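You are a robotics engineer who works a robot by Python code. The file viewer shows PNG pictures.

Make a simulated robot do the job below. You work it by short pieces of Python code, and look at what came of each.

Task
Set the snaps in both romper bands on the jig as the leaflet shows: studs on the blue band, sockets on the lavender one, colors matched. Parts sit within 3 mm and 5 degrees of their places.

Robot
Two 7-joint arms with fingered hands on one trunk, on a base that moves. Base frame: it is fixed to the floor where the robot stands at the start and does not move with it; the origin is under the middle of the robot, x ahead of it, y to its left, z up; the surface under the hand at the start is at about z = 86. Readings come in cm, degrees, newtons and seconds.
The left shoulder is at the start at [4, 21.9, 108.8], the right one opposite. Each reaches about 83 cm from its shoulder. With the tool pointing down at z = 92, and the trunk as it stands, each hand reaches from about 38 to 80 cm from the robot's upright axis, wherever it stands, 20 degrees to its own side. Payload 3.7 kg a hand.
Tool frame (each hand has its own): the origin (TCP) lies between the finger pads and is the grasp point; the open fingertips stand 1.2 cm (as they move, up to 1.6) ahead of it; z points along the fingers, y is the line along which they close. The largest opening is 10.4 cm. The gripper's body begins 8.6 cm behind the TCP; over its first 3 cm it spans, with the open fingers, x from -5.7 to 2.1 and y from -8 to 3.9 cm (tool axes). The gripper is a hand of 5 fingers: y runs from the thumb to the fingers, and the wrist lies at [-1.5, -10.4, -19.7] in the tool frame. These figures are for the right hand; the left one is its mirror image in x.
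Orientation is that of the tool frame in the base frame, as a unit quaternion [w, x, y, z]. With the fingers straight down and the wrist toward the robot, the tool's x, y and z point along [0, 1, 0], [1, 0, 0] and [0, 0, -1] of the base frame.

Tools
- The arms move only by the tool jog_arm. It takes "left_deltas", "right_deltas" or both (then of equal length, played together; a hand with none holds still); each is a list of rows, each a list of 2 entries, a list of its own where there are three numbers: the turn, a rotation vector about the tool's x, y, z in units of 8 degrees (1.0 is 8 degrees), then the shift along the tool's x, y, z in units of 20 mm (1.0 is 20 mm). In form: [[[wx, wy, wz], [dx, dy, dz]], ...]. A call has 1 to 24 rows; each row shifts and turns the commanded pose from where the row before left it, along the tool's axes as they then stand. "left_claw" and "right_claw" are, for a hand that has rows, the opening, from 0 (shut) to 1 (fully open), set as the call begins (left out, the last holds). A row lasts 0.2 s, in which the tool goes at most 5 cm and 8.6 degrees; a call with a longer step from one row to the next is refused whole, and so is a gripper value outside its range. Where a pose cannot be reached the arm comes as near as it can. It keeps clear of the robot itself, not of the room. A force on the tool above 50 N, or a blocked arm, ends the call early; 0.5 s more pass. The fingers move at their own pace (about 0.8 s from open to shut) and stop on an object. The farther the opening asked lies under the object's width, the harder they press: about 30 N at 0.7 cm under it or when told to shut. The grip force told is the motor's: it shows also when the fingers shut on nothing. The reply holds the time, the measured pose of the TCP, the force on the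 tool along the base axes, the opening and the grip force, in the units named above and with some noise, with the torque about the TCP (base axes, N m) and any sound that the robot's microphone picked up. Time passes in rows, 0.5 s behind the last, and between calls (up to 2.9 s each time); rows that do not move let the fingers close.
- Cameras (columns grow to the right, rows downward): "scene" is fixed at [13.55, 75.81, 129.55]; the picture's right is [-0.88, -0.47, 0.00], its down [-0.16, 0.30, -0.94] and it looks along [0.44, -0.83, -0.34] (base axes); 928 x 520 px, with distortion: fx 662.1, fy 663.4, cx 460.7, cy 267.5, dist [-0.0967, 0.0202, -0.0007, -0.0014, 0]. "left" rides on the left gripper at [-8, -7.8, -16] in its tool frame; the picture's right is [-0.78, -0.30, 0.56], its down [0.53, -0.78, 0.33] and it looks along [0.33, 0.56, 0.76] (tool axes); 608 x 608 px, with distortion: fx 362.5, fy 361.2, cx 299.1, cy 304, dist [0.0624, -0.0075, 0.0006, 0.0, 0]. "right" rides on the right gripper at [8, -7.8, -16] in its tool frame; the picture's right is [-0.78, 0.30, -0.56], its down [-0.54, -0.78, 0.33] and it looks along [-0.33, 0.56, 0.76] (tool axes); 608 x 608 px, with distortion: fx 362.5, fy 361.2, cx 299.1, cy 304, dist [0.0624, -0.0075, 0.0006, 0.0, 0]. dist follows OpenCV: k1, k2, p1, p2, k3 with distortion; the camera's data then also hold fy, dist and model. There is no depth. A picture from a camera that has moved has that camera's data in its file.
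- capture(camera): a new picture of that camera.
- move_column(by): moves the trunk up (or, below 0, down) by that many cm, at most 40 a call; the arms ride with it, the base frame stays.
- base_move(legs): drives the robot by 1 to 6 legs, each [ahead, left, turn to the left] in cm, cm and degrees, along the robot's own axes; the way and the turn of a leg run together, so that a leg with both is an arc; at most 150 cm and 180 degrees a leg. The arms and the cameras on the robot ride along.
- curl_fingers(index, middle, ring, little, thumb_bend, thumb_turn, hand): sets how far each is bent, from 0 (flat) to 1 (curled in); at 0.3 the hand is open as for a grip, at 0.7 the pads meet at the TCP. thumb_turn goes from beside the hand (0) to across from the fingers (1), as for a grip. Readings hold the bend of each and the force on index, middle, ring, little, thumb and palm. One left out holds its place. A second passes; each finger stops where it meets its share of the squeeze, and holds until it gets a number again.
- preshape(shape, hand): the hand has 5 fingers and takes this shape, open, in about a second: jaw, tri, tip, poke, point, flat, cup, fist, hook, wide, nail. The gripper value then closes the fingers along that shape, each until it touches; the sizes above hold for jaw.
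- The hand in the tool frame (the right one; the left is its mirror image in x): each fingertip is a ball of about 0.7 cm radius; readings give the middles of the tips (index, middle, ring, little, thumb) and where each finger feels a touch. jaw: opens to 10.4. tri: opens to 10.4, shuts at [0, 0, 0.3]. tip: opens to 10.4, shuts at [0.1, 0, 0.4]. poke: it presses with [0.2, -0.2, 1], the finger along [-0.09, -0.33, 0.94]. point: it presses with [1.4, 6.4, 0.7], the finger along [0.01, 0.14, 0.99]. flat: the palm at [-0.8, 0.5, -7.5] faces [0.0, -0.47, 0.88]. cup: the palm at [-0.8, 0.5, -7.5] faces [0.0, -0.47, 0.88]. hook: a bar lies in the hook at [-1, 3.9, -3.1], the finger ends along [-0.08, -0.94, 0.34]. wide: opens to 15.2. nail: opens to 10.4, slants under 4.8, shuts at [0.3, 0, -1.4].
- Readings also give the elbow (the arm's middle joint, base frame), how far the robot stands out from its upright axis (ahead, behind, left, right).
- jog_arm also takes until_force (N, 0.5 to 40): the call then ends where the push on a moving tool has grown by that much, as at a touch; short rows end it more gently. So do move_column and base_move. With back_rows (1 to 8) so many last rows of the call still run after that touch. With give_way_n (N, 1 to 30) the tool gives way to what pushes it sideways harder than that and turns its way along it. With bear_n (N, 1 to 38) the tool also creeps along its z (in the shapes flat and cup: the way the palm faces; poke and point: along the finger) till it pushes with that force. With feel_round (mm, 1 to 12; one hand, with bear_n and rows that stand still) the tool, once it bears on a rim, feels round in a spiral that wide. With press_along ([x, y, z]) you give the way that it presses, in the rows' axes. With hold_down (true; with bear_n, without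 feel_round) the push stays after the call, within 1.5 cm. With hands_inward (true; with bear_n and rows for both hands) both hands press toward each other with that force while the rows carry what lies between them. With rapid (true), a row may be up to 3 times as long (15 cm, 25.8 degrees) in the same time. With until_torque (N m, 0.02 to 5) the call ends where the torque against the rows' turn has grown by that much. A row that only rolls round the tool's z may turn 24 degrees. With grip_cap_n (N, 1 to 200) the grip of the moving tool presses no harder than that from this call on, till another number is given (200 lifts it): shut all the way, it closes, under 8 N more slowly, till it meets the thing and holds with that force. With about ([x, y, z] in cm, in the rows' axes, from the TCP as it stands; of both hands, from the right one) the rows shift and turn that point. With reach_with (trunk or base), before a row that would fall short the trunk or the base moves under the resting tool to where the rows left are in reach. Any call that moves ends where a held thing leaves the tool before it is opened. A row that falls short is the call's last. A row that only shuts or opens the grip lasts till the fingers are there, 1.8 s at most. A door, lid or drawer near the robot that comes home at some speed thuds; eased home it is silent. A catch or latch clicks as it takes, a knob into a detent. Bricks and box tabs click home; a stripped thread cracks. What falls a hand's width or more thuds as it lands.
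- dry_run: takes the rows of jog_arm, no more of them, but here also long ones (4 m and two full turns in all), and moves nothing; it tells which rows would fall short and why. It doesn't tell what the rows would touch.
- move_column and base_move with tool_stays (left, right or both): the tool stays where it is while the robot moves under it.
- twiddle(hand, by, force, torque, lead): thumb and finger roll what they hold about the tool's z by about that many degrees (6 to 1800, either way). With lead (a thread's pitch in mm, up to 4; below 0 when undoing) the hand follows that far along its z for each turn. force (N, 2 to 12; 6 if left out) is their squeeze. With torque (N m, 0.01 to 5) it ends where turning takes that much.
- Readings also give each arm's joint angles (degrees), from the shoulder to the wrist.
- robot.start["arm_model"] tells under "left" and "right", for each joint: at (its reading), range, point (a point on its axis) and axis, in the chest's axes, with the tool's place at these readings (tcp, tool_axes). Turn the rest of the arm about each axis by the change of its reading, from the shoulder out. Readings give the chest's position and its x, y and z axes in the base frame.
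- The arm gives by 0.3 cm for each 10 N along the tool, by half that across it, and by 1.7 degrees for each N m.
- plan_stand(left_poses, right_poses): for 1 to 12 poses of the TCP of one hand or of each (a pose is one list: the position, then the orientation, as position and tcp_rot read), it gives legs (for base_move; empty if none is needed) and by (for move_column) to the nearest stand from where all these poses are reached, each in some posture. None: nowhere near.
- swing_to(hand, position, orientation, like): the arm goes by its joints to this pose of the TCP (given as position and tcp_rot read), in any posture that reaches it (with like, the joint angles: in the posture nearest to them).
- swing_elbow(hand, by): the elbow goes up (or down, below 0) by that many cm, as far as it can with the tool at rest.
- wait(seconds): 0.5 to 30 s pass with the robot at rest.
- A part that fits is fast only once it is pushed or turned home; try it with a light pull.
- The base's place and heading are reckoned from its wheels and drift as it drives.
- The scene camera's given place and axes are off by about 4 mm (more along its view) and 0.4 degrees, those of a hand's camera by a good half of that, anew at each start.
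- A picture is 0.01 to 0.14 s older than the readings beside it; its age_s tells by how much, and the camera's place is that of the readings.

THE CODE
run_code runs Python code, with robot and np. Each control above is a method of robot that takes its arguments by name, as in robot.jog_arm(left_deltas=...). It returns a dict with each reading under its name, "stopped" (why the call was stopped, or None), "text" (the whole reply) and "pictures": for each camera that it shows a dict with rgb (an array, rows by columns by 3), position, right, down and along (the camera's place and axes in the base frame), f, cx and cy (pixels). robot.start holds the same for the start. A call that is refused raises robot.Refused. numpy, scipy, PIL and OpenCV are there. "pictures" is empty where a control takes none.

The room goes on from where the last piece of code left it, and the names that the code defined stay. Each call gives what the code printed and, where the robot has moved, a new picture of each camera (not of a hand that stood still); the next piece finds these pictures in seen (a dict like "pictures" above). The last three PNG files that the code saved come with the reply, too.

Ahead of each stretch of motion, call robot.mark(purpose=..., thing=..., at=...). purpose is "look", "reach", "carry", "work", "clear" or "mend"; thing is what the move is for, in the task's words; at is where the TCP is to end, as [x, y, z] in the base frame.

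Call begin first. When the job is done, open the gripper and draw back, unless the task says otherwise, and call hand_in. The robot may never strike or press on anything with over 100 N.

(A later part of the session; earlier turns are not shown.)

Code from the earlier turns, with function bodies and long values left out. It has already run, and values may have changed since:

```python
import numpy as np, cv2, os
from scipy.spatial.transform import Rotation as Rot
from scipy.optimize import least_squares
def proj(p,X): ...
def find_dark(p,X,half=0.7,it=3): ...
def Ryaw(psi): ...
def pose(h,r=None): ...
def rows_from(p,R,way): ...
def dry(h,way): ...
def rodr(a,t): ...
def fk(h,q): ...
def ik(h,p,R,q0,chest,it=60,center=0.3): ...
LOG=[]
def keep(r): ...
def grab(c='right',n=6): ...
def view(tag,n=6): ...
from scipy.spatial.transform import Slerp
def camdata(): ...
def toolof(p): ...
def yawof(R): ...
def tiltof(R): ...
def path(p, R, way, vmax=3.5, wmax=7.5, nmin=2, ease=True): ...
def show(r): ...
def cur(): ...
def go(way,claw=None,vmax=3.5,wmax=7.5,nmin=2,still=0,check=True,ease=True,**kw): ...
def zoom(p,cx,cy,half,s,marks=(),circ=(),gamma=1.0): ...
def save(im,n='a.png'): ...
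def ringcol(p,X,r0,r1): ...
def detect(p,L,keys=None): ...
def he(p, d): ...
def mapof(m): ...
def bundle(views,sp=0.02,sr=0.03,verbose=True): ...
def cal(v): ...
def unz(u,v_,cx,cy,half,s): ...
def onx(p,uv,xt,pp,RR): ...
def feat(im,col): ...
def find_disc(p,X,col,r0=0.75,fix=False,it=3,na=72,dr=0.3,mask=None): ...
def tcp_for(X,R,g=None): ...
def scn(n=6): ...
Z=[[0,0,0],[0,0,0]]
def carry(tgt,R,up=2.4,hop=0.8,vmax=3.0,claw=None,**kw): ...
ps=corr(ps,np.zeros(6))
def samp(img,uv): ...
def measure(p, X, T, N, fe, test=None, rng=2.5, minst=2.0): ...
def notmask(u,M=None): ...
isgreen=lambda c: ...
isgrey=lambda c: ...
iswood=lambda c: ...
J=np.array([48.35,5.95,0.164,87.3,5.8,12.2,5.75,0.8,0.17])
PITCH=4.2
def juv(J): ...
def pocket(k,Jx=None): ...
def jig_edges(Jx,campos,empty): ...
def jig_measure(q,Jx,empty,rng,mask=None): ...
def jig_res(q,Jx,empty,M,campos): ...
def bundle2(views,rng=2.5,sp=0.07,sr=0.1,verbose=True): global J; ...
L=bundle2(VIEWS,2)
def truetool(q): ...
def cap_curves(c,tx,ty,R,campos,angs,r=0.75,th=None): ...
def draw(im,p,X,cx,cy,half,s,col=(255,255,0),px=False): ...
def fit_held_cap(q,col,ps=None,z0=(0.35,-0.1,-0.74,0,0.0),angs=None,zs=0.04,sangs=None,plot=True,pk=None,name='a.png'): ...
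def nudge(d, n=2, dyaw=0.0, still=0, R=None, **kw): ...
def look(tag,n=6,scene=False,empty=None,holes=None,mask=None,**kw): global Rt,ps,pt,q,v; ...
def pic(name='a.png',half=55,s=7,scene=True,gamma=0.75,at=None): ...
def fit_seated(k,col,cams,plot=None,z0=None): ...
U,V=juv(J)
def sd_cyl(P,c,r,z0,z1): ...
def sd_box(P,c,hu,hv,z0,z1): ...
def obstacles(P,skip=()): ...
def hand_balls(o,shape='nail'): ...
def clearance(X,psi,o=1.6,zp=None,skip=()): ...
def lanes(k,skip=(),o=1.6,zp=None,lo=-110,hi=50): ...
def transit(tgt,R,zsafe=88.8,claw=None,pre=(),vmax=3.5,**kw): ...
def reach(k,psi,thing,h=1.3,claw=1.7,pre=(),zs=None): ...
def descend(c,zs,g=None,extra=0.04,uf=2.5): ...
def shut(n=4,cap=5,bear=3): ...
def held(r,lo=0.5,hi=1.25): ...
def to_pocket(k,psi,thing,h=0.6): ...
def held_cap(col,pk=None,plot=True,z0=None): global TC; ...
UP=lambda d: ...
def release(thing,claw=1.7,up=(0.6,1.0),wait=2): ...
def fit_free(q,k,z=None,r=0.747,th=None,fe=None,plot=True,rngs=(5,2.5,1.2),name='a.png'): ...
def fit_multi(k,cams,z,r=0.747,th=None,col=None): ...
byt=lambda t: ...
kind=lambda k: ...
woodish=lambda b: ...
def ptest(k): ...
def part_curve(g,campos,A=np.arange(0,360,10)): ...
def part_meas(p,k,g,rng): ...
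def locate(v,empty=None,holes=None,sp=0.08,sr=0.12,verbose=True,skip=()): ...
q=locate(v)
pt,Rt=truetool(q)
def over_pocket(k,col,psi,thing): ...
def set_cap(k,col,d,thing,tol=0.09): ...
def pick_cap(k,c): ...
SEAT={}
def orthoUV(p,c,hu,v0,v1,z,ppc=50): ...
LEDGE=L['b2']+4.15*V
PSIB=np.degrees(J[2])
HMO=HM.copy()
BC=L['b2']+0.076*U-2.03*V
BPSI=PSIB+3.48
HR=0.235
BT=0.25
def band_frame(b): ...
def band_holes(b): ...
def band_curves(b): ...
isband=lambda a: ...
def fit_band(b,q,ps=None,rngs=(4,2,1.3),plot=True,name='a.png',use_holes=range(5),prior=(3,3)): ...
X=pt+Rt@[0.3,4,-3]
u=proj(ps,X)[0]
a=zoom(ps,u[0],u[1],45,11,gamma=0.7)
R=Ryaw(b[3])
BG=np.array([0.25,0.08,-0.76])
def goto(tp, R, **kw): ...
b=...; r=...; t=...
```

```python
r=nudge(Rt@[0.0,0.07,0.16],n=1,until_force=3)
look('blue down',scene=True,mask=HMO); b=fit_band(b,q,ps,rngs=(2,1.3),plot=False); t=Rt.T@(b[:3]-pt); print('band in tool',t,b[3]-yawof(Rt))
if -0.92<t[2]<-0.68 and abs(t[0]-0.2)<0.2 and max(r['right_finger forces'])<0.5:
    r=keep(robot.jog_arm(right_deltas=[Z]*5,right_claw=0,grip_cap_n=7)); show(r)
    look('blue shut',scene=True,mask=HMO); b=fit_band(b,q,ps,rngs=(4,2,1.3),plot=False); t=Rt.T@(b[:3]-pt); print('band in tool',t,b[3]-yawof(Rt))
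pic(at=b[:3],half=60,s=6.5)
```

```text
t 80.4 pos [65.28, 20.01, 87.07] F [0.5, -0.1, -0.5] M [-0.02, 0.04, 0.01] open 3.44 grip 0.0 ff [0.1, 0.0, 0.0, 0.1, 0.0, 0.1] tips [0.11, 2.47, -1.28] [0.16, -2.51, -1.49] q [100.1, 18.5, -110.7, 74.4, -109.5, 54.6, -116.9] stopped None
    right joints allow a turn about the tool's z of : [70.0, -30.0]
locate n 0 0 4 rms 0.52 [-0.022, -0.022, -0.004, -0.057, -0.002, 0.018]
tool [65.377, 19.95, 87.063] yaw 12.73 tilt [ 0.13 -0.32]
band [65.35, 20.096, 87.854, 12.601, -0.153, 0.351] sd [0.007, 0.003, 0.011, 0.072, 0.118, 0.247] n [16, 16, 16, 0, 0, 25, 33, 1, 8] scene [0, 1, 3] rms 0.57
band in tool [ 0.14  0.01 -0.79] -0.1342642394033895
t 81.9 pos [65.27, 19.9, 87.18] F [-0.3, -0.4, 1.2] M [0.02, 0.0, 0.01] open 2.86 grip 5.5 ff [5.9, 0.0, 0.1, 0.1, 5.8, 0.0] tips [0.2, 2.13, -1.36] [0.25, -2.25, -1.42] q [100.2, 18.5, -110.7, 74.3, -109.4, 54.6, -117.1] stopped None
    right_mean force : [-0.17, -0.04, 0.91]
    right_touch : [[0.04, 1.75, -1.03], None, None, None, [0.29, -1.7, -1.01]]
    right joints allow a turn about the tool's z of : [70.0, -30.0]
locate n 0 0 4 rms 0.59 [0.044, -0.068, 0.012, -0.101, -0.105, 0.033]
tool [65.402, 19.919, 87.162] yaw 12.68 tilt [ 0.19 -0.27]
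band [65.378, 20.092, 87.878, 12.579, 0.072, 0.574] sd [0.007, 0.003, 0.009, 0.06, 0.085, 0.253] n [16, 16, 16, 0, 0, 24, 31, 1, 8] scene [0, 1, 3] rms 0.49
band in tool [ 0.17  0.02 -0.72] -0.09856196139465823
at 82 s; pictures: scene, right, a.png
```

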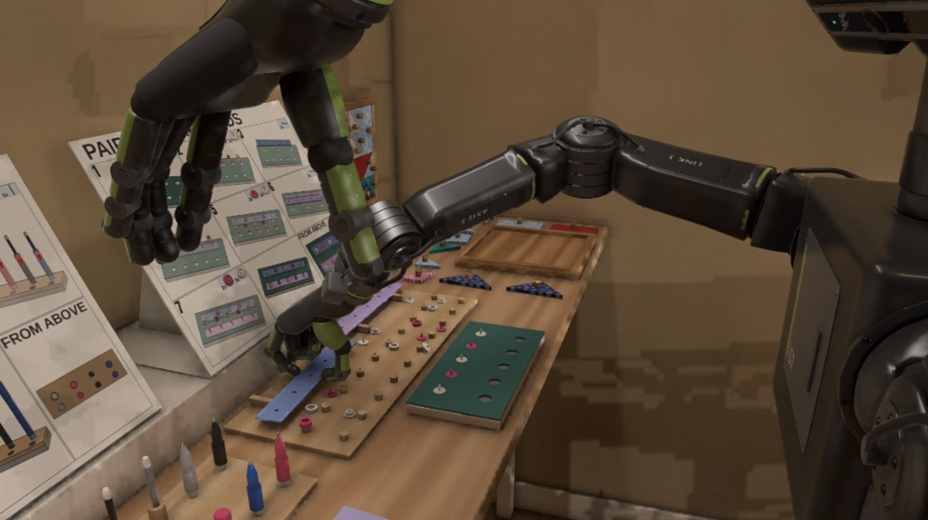

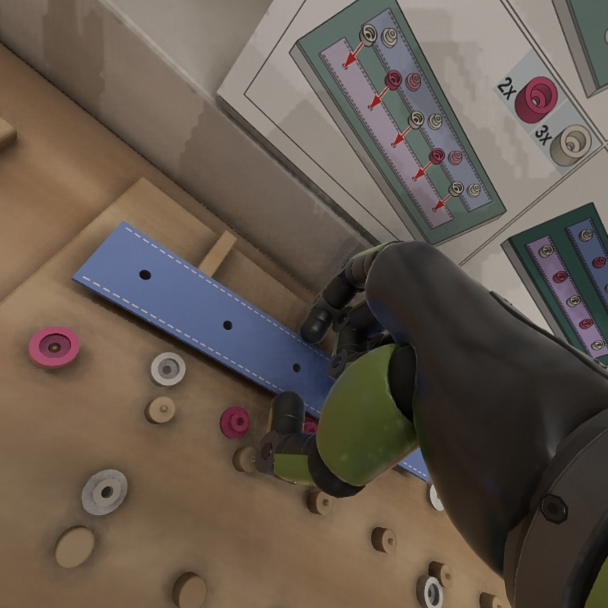

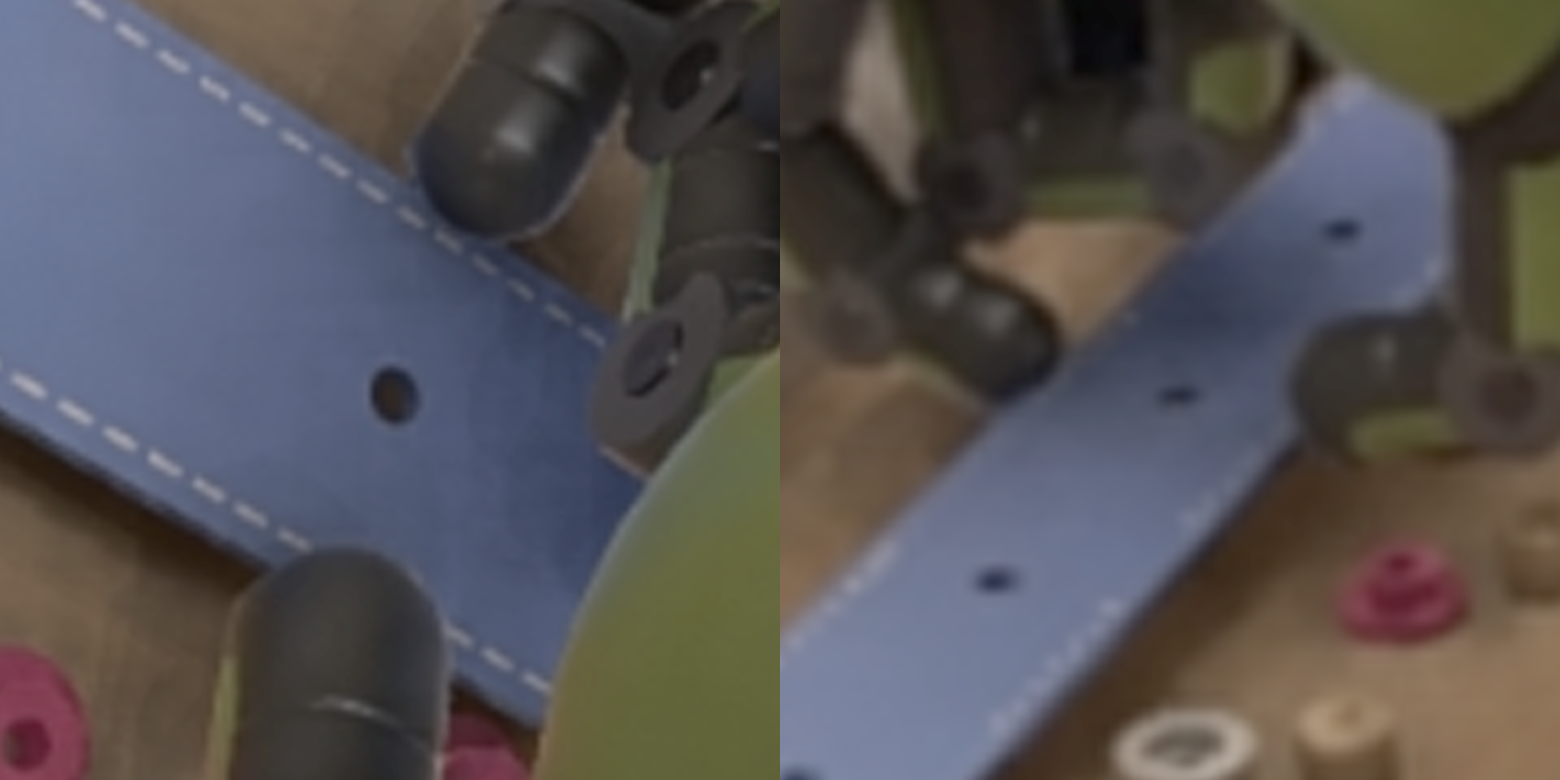

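```python
tgtc=pocket('F2')+[0,0,0.25]
robot.mark(purpose='carry',thing='blue band',at=[float(a) for a in tgtc-Ryaw(PSIB)@t])
r=keep(robot.jog_arm(right_deltas=[UP(0.3),UP(0.6),UP(0.5)])); show(r)
bt=t.copy()
look('blue up',scene=True,mask=HMO); b=fit_band(np.r_[pt+Rt@bt,b[3:]],q,ps,rngs=(6,3,1.3)); t=Rt.T@(b[:3]-pt); print('band in tool',t,b[3]-yawof(Rt))
```

```text
t 83.0 pos [65.26, 19.87, 88.59] F [0.0, -0.4, -0.1] M [0.03, 0.01, -0.02] open 2.74 grip 4.8 ff [5.1, 0.0, 0.0, 0.0, 3.7, 0.0] tips [0.28, 2.07, -1.39] [0.2, -2.14, -1.52] q [101.4, 18.7, -110.0, 74.6, -108.2, 55.7, -117.9] stopped None
    right_touch : [[0.2, 1.78, -0.82], None, None, None, [0.03, -1.73, -0.75]]
    right joints allow a turn about the tool's z of : [70.0, -30.0]
locate n 0 0 6 rms 0.64 [-0.08, -0.088, -0.14, -0.049, -0.01, -0.044]
tool [65.35, 19.957, 88.459] yaw 12.74 tilt [ 0.17 -0.21]
band [65.326, 20.143, 89.155, 13.991, 7.623, 0.153] sd [0.017, 0.009, 0.028, 0.181, 0.369, 0.374] n [4, 16, 16, 0, 0, 24, 27, 0, 0] scene [1] rms 0.65
band in tool [ 0.18  0.02 -0.7 ] 1.2488064296338202
at 83 s; pictures: scene, right, a.png
```

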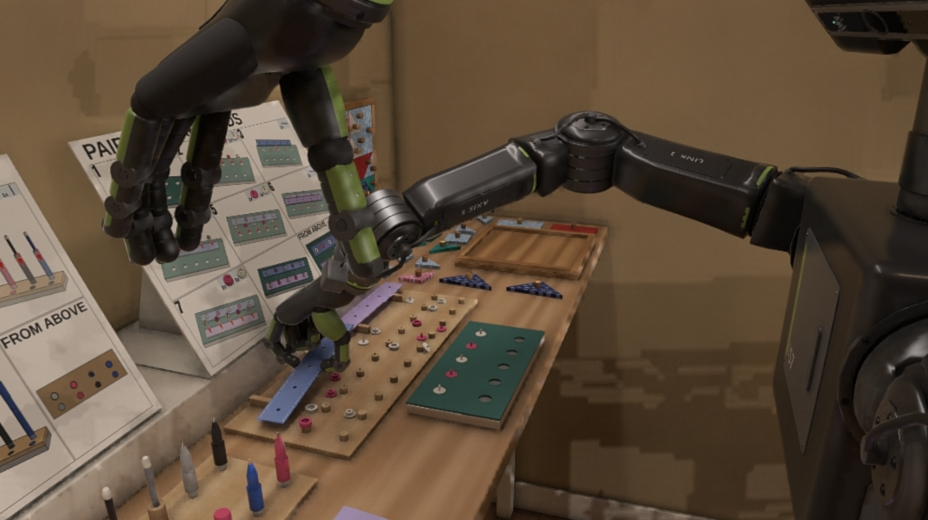

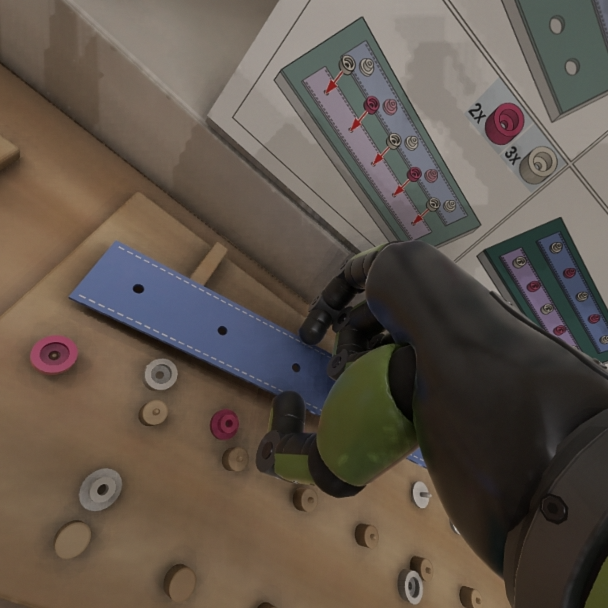

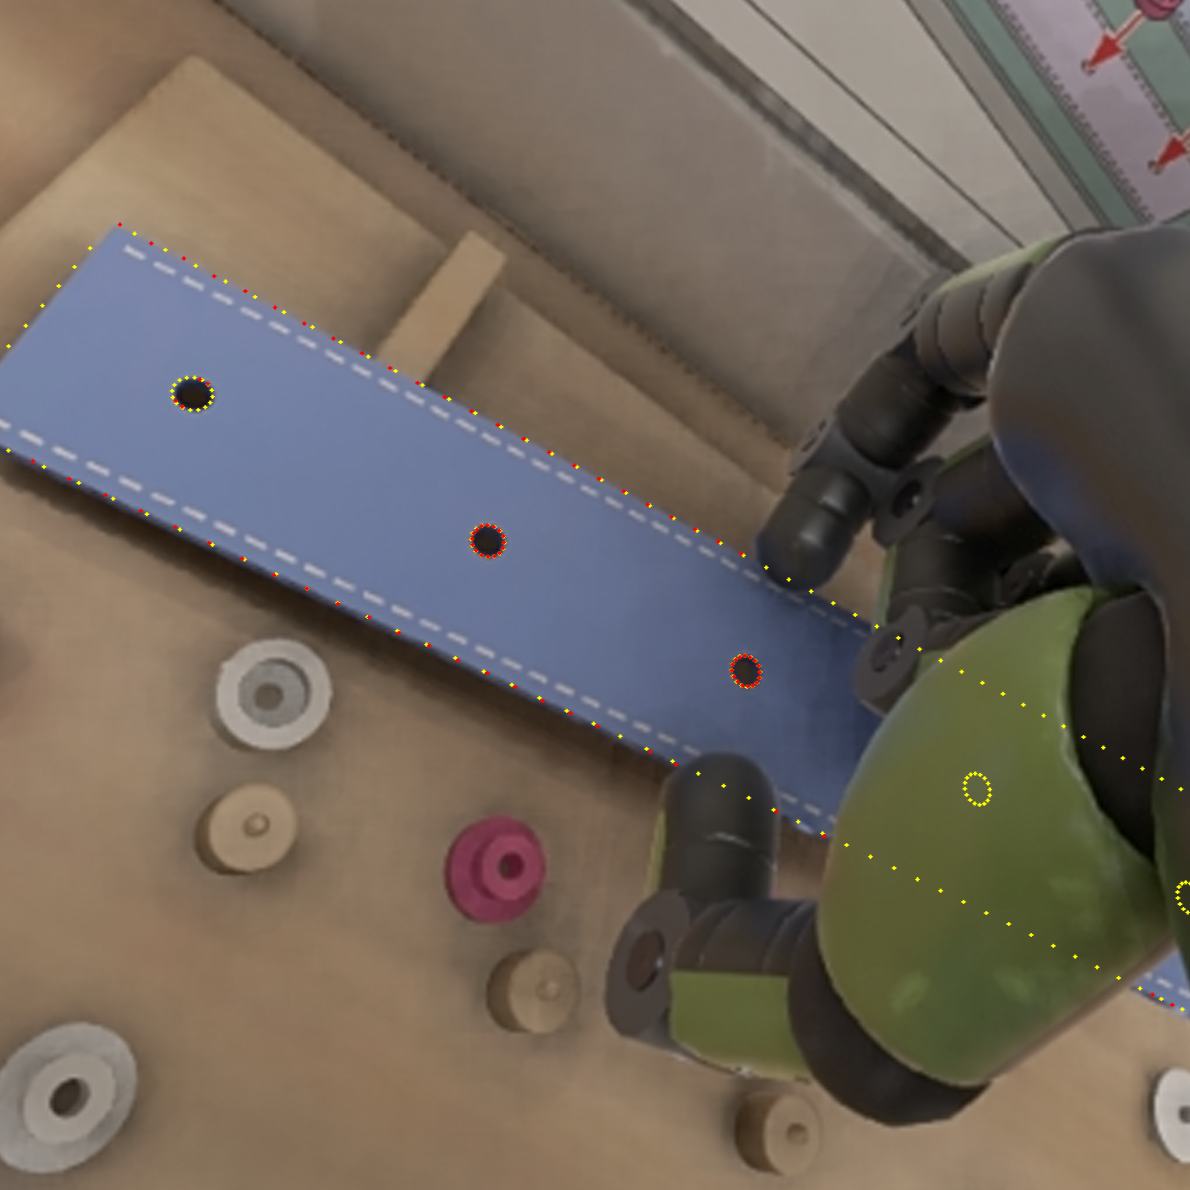

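```python
look('blue up2',scene=True,mask=HMO); b=fit_band(b,q,ps,rngs=(4,2,1.3),plot=False); b=fit_band(b,q,ps,rngs=(2,1.3),plot=False); t=Rt.T@(b[:3]-pt); print('band in tool',t,b[3]-yawof(Rt))
pic(at=b[:3],half=60,s=6.5)
```

```text
locate n 0 0 6 rms 0.60 [-0.071, -0.092, -0.131, -0.034, 0.01, -0.051]
tool [65.352, 19.957, 88.463] yaw 12.74 tilt [ 0.15 -0.19]
band [65.336, 20.133, 89.148, 13.777, 8.157, 0.611] sd [0.013, 0.005, 0.023, 0.111, 0.198, 0.274] n [16, 16, 16, 0, 0, 24, 26, 0, 8] scene [0, 1] rms 0.41
band [65.336, 20.133, 89.148, 13.777, 8.159, 0.615] sd [0.013, 0.005, 0.023, 0.111, 0.198, 0.274] n [16, 16, 16, 0, 0, 24, 26, 0, 8] scene [0, 1] rms 0.41
band in tool [ 0.17  0.02 -0.69] 1.041391075862812
at 83 s; pictures: a.png
```

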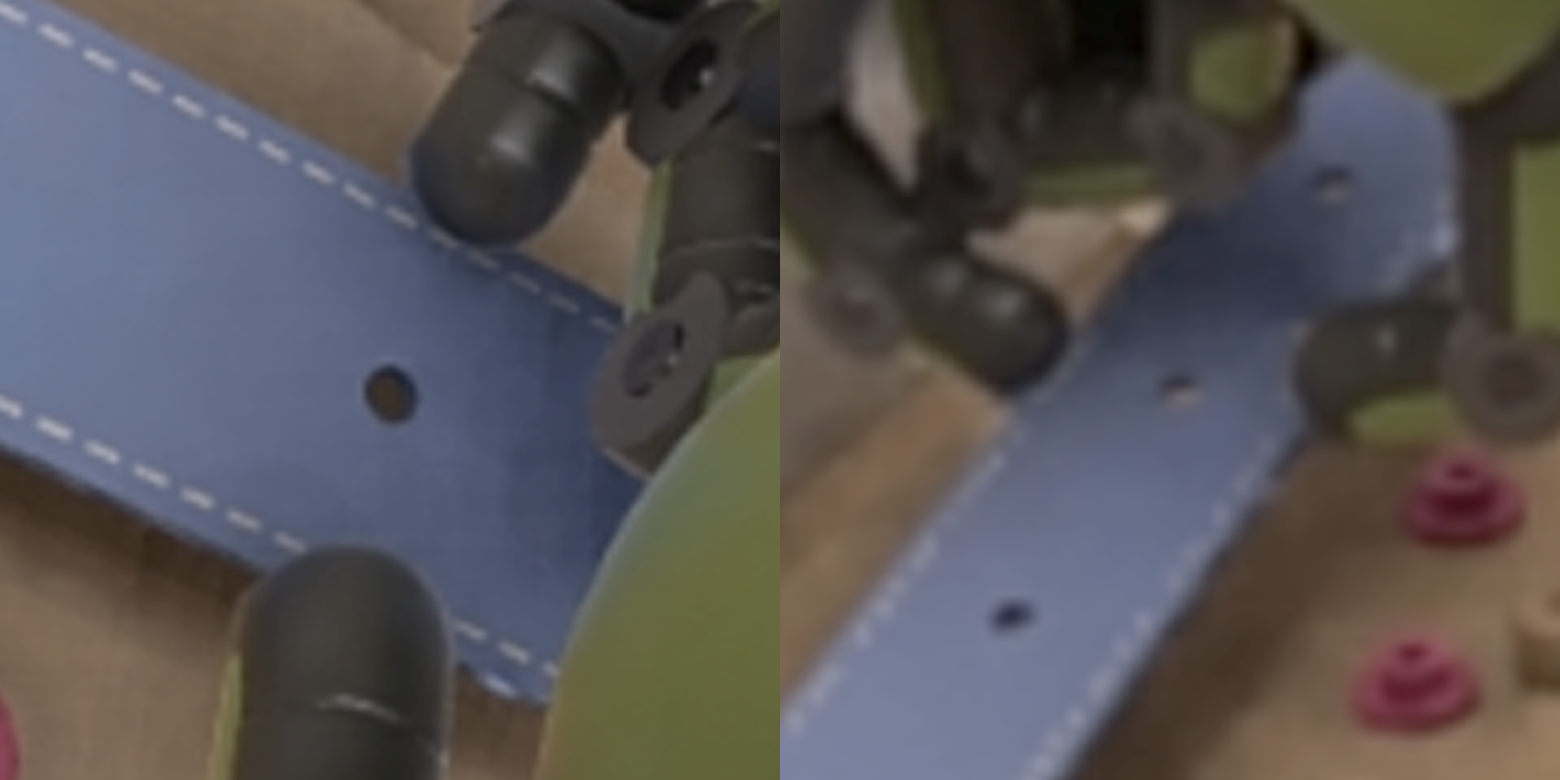

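```python
def band_target(row,z):
    Pq=np.array([SEAT[row+str(i)][:2] for i in range(5)]); c=Pq.mean(0); d=((np.arange(5)-2)[:,None]*(Pq-c)).sum(0)
    return np.r_[c,z,np.degrees(np.arctan2(d[0],-d[1])),0,0]
def tool_for_band(b,bt,keep_roll=True):
    bt=bt.copy()
    if keep_roll: bt[5]=b[5]
    D=band_frame(bt)@band_frame(b).T
    return bt[:3]+D@(pt-b[:3]),D@Rt
bt=band_target('F',89.6); print(bt)
tp,R=tool_for_band(b,bt); p,Rc=cur(); tp=p+(tp-pt); R=R@Rt.T@Rc
sl=Slerp([0,1],Rot.from_matrix([Rc,R])); dxy=np.r_[(tp-p)[:2],0]
way=[(p+0.04*dxy+[0,0,1.2],sl(0.3).as_matrix()),(p+0.2*dxy+[0,0,2.2],sl(0.75).as_matrix()),(np.r_[(p+0.9*dxy)[:2],p[2]+2.0],R),(tp,R)]
bin_=(Rt.T@(b[:3]-pt),Rt.T@band_frame(b))
def band_pred():
    M=Rt@bin_[1]; u,w=M[:,0],M[:,1]
    return np.r_[pt+Rt@bin_[0],np.degrees(np.arctan2(u[0],-u[1])),np.degrees(np.arcsin(u[2])),np.degrees(np.arcsin(w[2]))]
r=go(way,vmax=2.0,wmax=4)
look('blue over jig',scene=True,mask=HMO); print(band_pred()); b=fit_band(band_pred(),q,ps,rngs=(7,4,2,1.3,1.3)); print(bt-b)
```

```text
[50.99  6.4  89.6   8.98  0.    0.  ]
t 86.4 pos [50.98, 6.47, 88.96] F [-0.2, -1.7, -0.1] M [0.02, 0.03, -0.03] open 1.88 grip 6.6 ff [15.2, 0.0, 0.0, 0.0, 5.7, 0.0] tips [0.35, 1.6, -1.45] [0.27, -1.76, -1.5] q [108.4, 55.0, -112.7, 122.2, -120.5, 59.4, -98.5] stopped None
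    right_touch : [[0.17, 1.57, -0.88], None, None, None, [0.17, -1.24, -0.87]]
    right joints allow a turn about the tool's z of : [310.0, -40.0]
locate n 158 5 6 rms 0.68 [0.03, -0.04, -0.081, 0.123, -0.025, -0.028]
tool [51.059, 6.491, 88.89] yaw 7.88 tilt [-1.16  8.05]
[51.07  6.57 89.59  8.84 -0.23  0.62]
band [51.55, 6.73, 89.617, 10.869, -0.569, 0.709] sd [0.014, 0.004, 0.026, 0.117, 0.216, 0.282] n [16, 16, 13, 0, 0, 24, 16, 0, 8] scene [0, 1] rms 0.55
[-0.56 -0.33 -0.02 -1.89  0.57 -0.71]
at 86 s; pictures: scene, right, a.png
```

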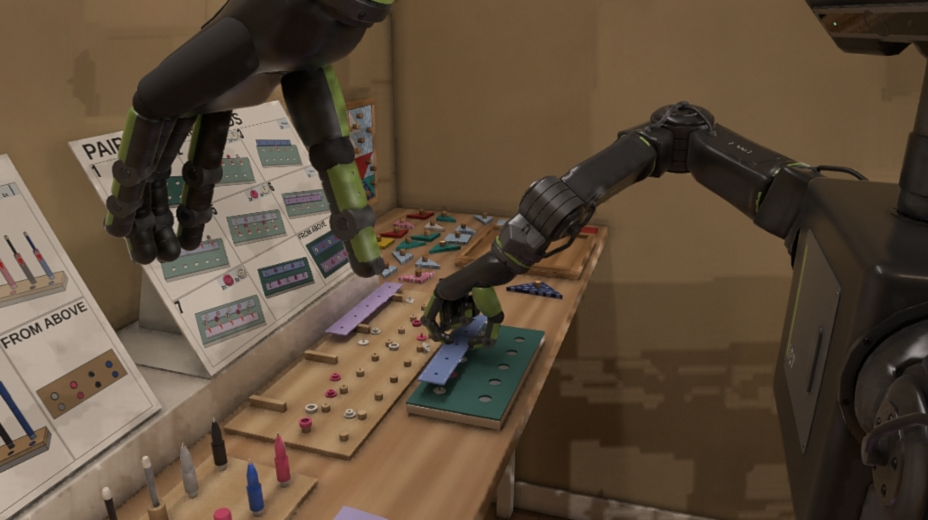

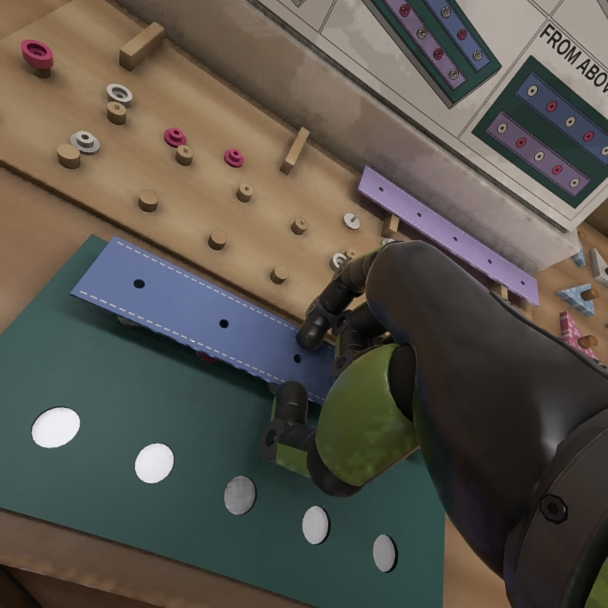

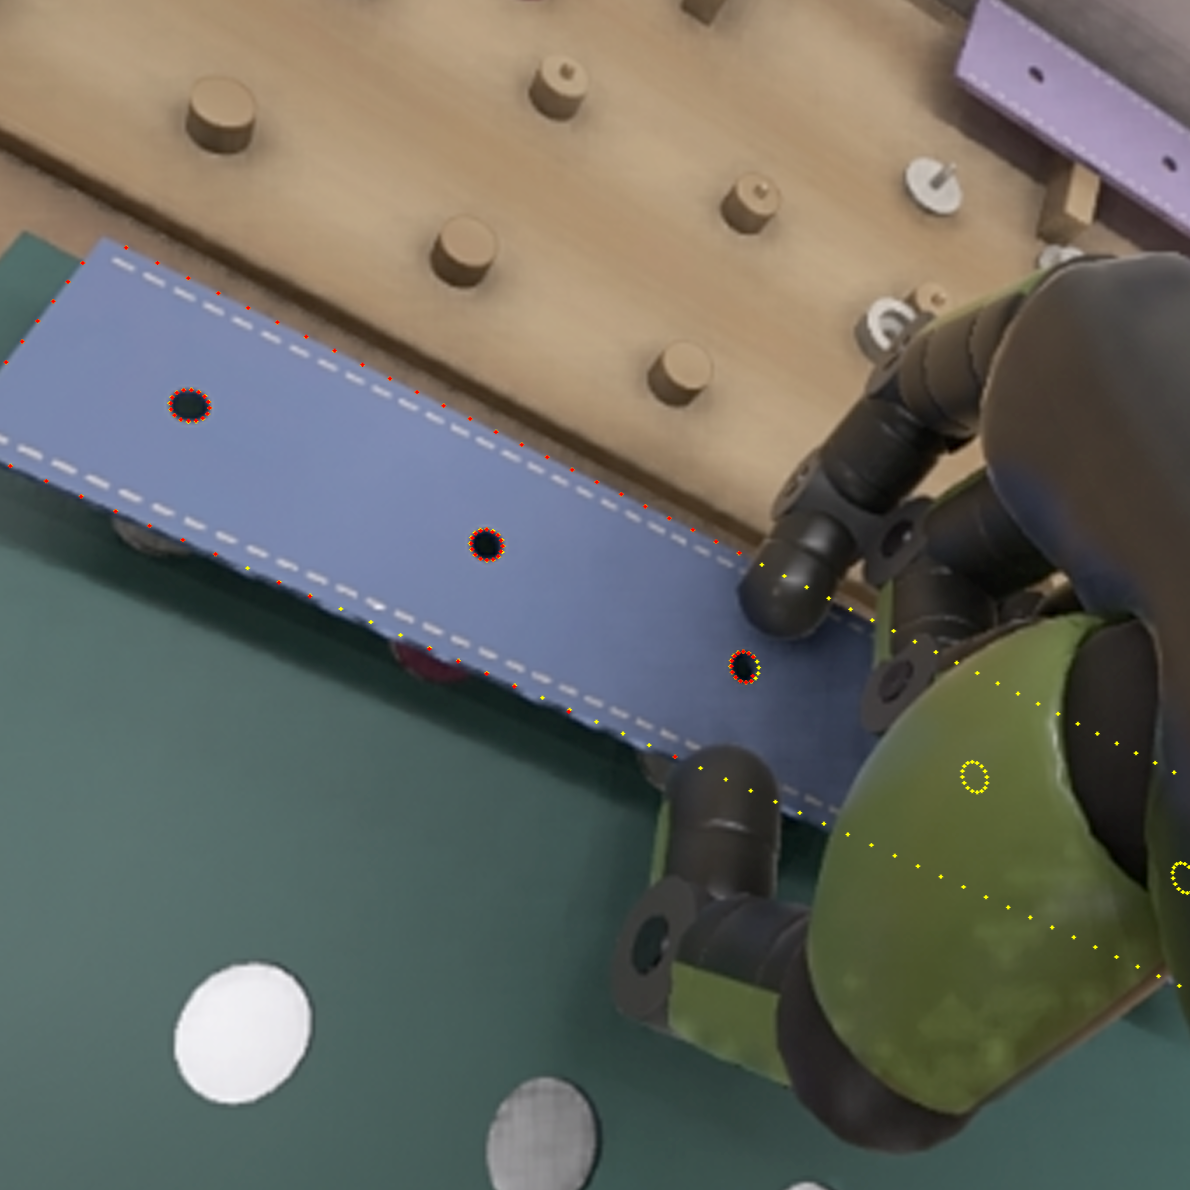

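```python
look('blue over jig2',n=10,scene=True,mask=HMO); b=fit_band(b,q,ps,rngs=(2,1.3),plot=False); t=Rt.T@(b[:3]-pt); print('band in tool',t,b[3]-yawof(Rt))
u=proj(q,b[:3])[0]; a=zoom(q,u[0],u[1]+5,45,8,gamma=0.6); u=proj(ps,b[:3])[0]; c_=zoom(ps,u[0],u[1],30,12,gamma=0.6); save(np.hstack([a,c_]))
print(LOG[-1]['text'])
```

```text
locate n 160 5 6 rms 0.76 [0.03, -0.039, -0.082, 0.12, -0.025, -0.027]
tool [51.059, 6.492, 88.889] yaw 7.88 tilt [-1.15  8.05]
band [51.552, 6.73, 89.612, 10.884, -0.609, 0.739] sd [0.014, 0.004, 0.026, 0.117, 0.216, 0.283] n [16, 16, 14, 0, 0, 24, 16, 0, 8] scene [0, 1] rms 0.54
band in tool [ 0.27  0.52 -0.69] 3.000652032699624
t: 86.4
left_position: [38.86, 51.37, 118.58]
left_tcp_rot: [0.0, 0.652, 0.759, -0.001]
left_wrist_force: [0.3, 0.0, 0.4]
left_moment: [0.01, -0.01, 0.0]
left_opening: 10.37
left_finger_force: 0.0
left_shape: jaw
left_bend: [0.3, 0.3, 0.3, 0.3, 0.3, 0.97]
left_finger forces: [0.1, 0.0, 0.0, 0.0, 0.0, 0.0]
left_fingertips: [[-0.54, 5.8, 0.33], [1.22, 5.86, 0.38], [2.8, 6.0, -0.01], [4.16, 5.72, -1.9], [0.0, -5.92, 0.11]]
left_joint angles: [-3.7, 133.5, 33.6, 102.5, 119.3, -69.8, 34.3]
left_elbow: [1.44, 61.52, 131.18]
right_position: [50.98, 6.47, 88.96]
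right_tcp_rot: [-0.055, 0.655, 0.753, 0.046]
right_wrist_force: [-0.2, -1.7, -0.1]
right_moment: [0.02, 0.03, -0.03]
right_opening: 1.88
right_finger_force: 6.6
right_shape: nail
right_bend: [0.72, 1.0, 1.0, 1.0, 0.5, 1.0]
right_finger forces: [15.2, 0.0, 0.0, 0.0, 5.7, 0.0]
right_fingertips: [[0.35, 1.6, -1.45], [-0.99, -0.2, -5.75], [-2.51, -0.43, -6.56], [-3.71, -0.52, -7.03], [0.27, -1.76, -1.5]]
right_touch: [[0.17, 1.57, -0.88], -, -, -, [0.17, -1.24, -0.87]]
right_joint angles: [108.4, 55.0, -112.7, 122.2, -120.5, 59.4, -98.5]
right_elbow: [30.7, -26.02, 114.04]
right joints allow a turn about the tool's z of: [310.0, -40.0]
trunk travel left (down, up): [-32.6, 14.6]
robot x, y, heading: [1.34, 16.92, 8.9]
stands out: [53.6, 38.7, 52.1, 53.9]
chest position: [1.32, 16.72, 108.68]
chest axes: [[0.9884, 0.1517, -0.0009], [-0.1517, 0.9884, -0.0002], [0.0009, 0.0003, 1.0]]
at 86 s; pictures: a.png
```

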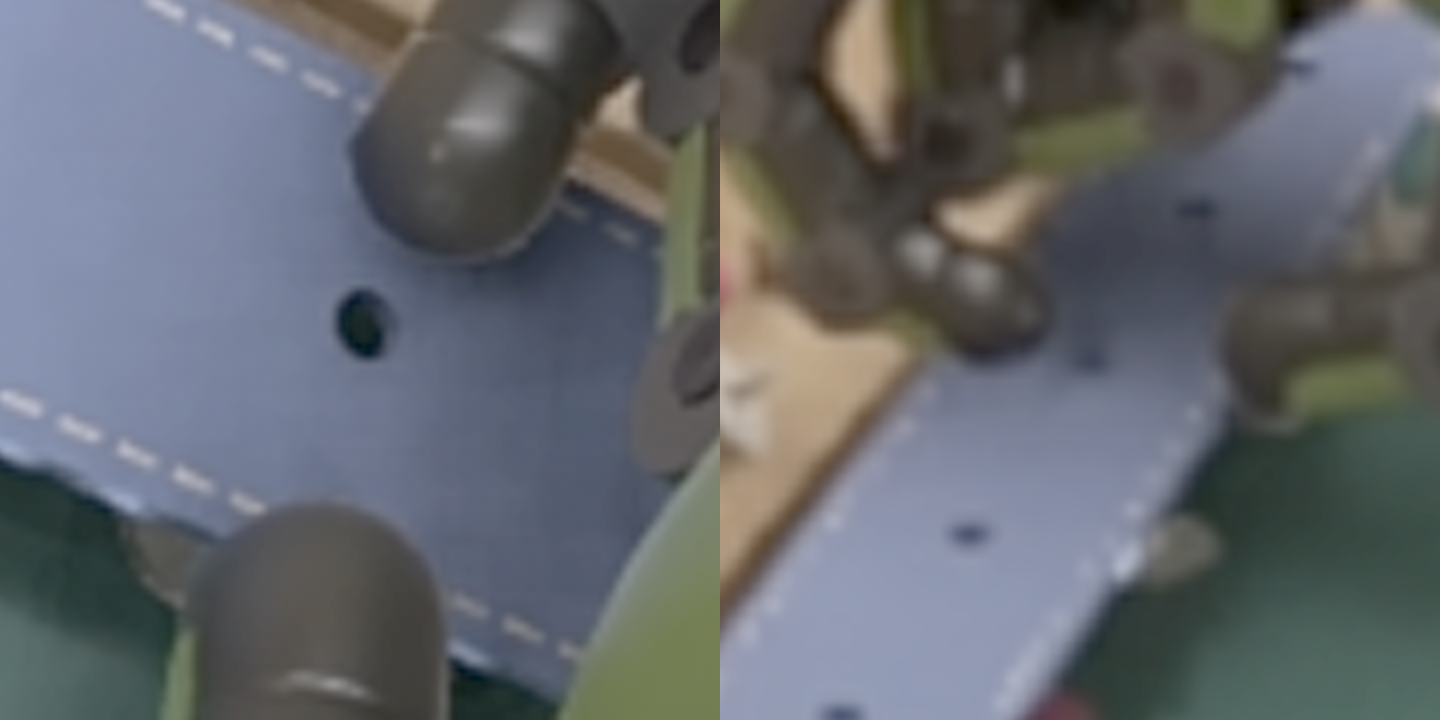

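```python
def band_step(row,z,vmax=0.8,plot=True,**kw):
    global b,bin_
    bin_=(Rt.T@(b[:3]-pt),Rt.T@band_frame(b))
    tp,R=tool_for_band(b,band_target(row,z)); r=goto(tp,R,vmax=vmax,wmax=2,**kw)
    look('band %s %.2f'%(row,z),n=8,scene=True,mask=HMO); b=fit_band(band_pred(),q,ps,rngs=(4,2,1.3,1.3),plot=plot); band_err(row); return r
def band_err(row):
    Hh=band_holes(b); E=np.array([[(Hh[i,:2]-SEAT[row+str(i)][:2])@a[:2] for a in (U,V)]+[Hh[i,2]-J[3]-BT] for i in range(5)])
    print('hole - prong (along, across, underside over jig):\n',E.T,'\nband in tool',Rt.T@(b[:3]-pt),round(b[3]-yawof(Rt),2)); return E
r=band_step('F',88.7,until_force=3)
```

```text
t 87.5 pos [50.28, 6.12, 88.2] F [0.6, 0.6, 0.0] M [-0.03, -0.02, 0.01] open 1.88 grip 7.5 ff [15.2, 0.0, 0.1, 0.0, 5.8, 0.0] tips [0.35, 1.6, -1.45] [0.27, -1.76, -1.5] q [107.5, 55.2, -113.1, 124.2, -123.4, 61.7, -94.7] stopped None
    right_touch : [[0.22, 1.6, -0.94], None, None, None, [0.11, -1.09, -0.78]]
    right joints allow a turn about the tool's z of : [310.0, -40.0]
locate n 160 5 8 rms 0.72 [0.051, -0.111, 0.015, 0.11, 0.036, -0.052]
tool [50.342, 6.099, 88.075] yaw 5.86 tilt [-0.74  7.5 ]
band [50.834, 6.327, 88.81, 8.844, 0.083, 0.678] sd [0.014, 0.004, 0.025, 0.116, 0.211, 0.284] n [16, 16, 13, 0, 0, 24, 19, 0, 8] scene [0, 1] rms 0.52
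hole - prong (along, across, underside over jig):
 [[ 0.05  0.05  0.04  0.06  0.05]
 [-0.14 -0.14 -0.18 -0.21 -0.16]
 [ 1.21  1.21  1.22  1.22  1.23]] 
band in tool [ 0.27  0.51 -0.7 ] 2.99
at 87 s; pictures: scene, right, a.png
```

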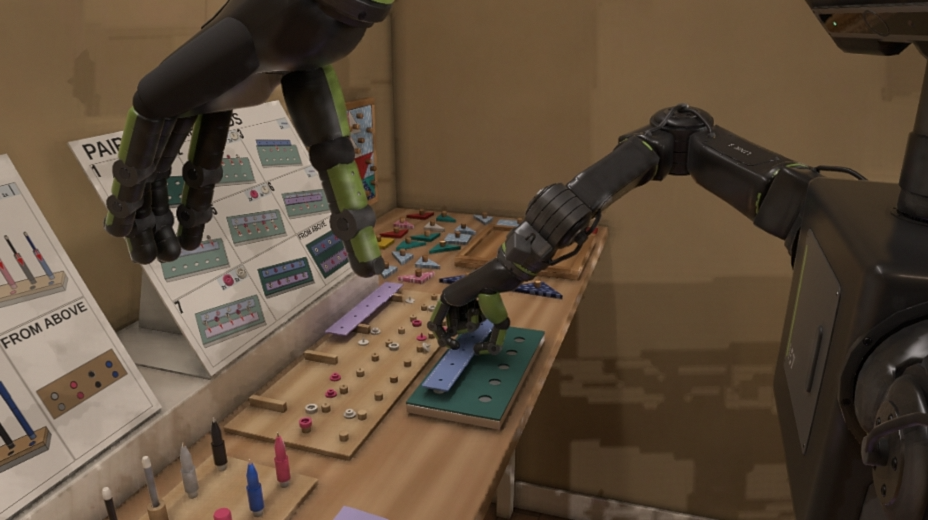

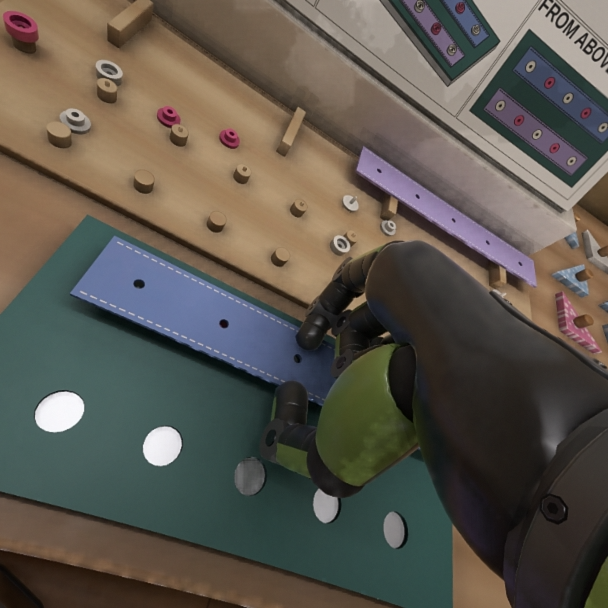

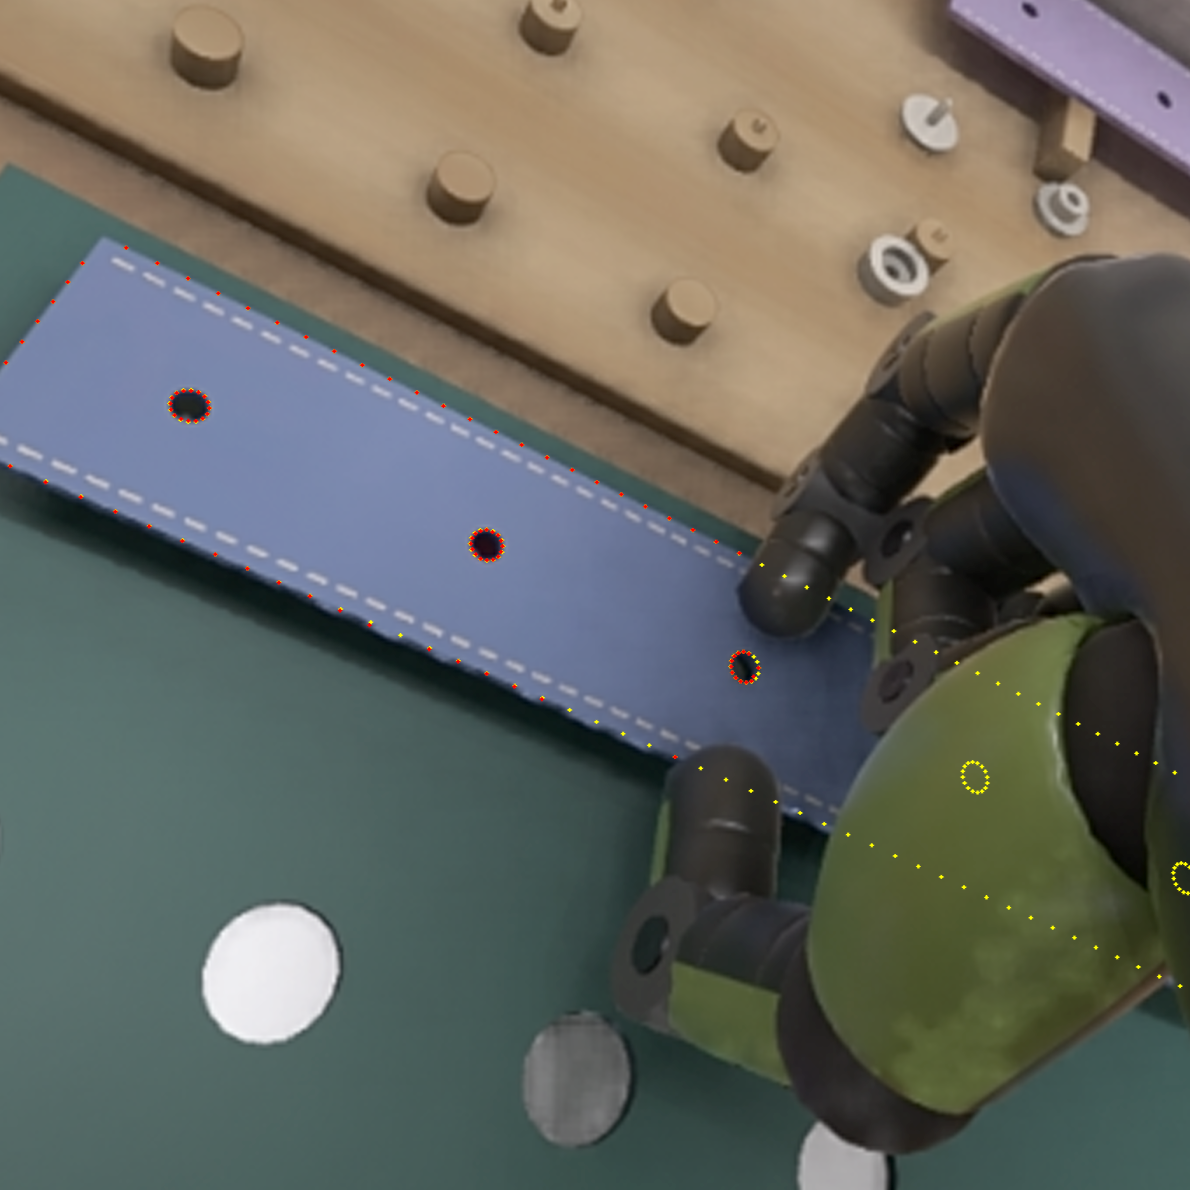

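```python
r=band_step('F',88.52,until_force=3,plot=False)
def holes_pic(name='a.png',row='F'):
    ims=[]
    for i in range(3):
        u=proj(q,band_holes(b)[i])[0]; a=zoom(q,u[0],u[1],16,12,gamma=0.55); draw(a,q,np.r_[SEAT[row+str(i)][:2],J[3]+0.75],u[0],u[1],16,12); ims.append(a)
    u=proj(ps,b[:3])[0]; top=np.hstack(ims); c_=zoom(ps,u[0],u[1],48,12,gamma=0.7)[100:-100]
    save(np.vstack([top,c_[:,:top.shape[1]]]),name)
holes_pic()
```

```text
t 88.2 pos [50.51, 6.19, 87.72] F [-0.1, -0.2, 0.5] M [-0.01, -0.01, -0.01] open 1.88 grip 7.0 ff [15.1, 0.1, 0.0, 0.1, 5.7, 0.0] tips [0.35, 1.6, -1.45] [0.27, -1.76, -1.5] q [106.9, 54.9, -113.3, 123.8, -124.0, 61.3, -94.5] stopped None
    right_touch : [[0.28, 1.62, -0.87], None, None, None, [0.12, -1.26, -0.89]]
    right joints allow a turn about the tool's z of : [310.0, -40.0]
locate n 164 5 8 rms 0.83 [0.052, 0.039, -0.042, 0.045, 0.012, 0.01]
tool [50.498, 6.198, 87.705] yaw 5.96 tilt [-0.67  7.34]
band [50.992, 6.426, 88.431, 9.013, 0.125, 0.764] sd [0.013, 0.004, 0.024, 0.115, 0.212, 0.29] n [15, 16, 12, 0, 0, 24, 19, 0, 8] scene [0, 1] rms 0.44
hole - prong (along, across, underside over jig):
 [[-0.02 -0.02 -0.03 -0.01 -0.02]
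 [ 0.01  0.02 -0.01 -0.02  0.04]
 [ 0.82  0.83  0.84  0.85  0.86]] 
band in tool [ 0.27  0.52 -0.7 ] 3.05
at 88 s; pictures: scene, right, a.png
```

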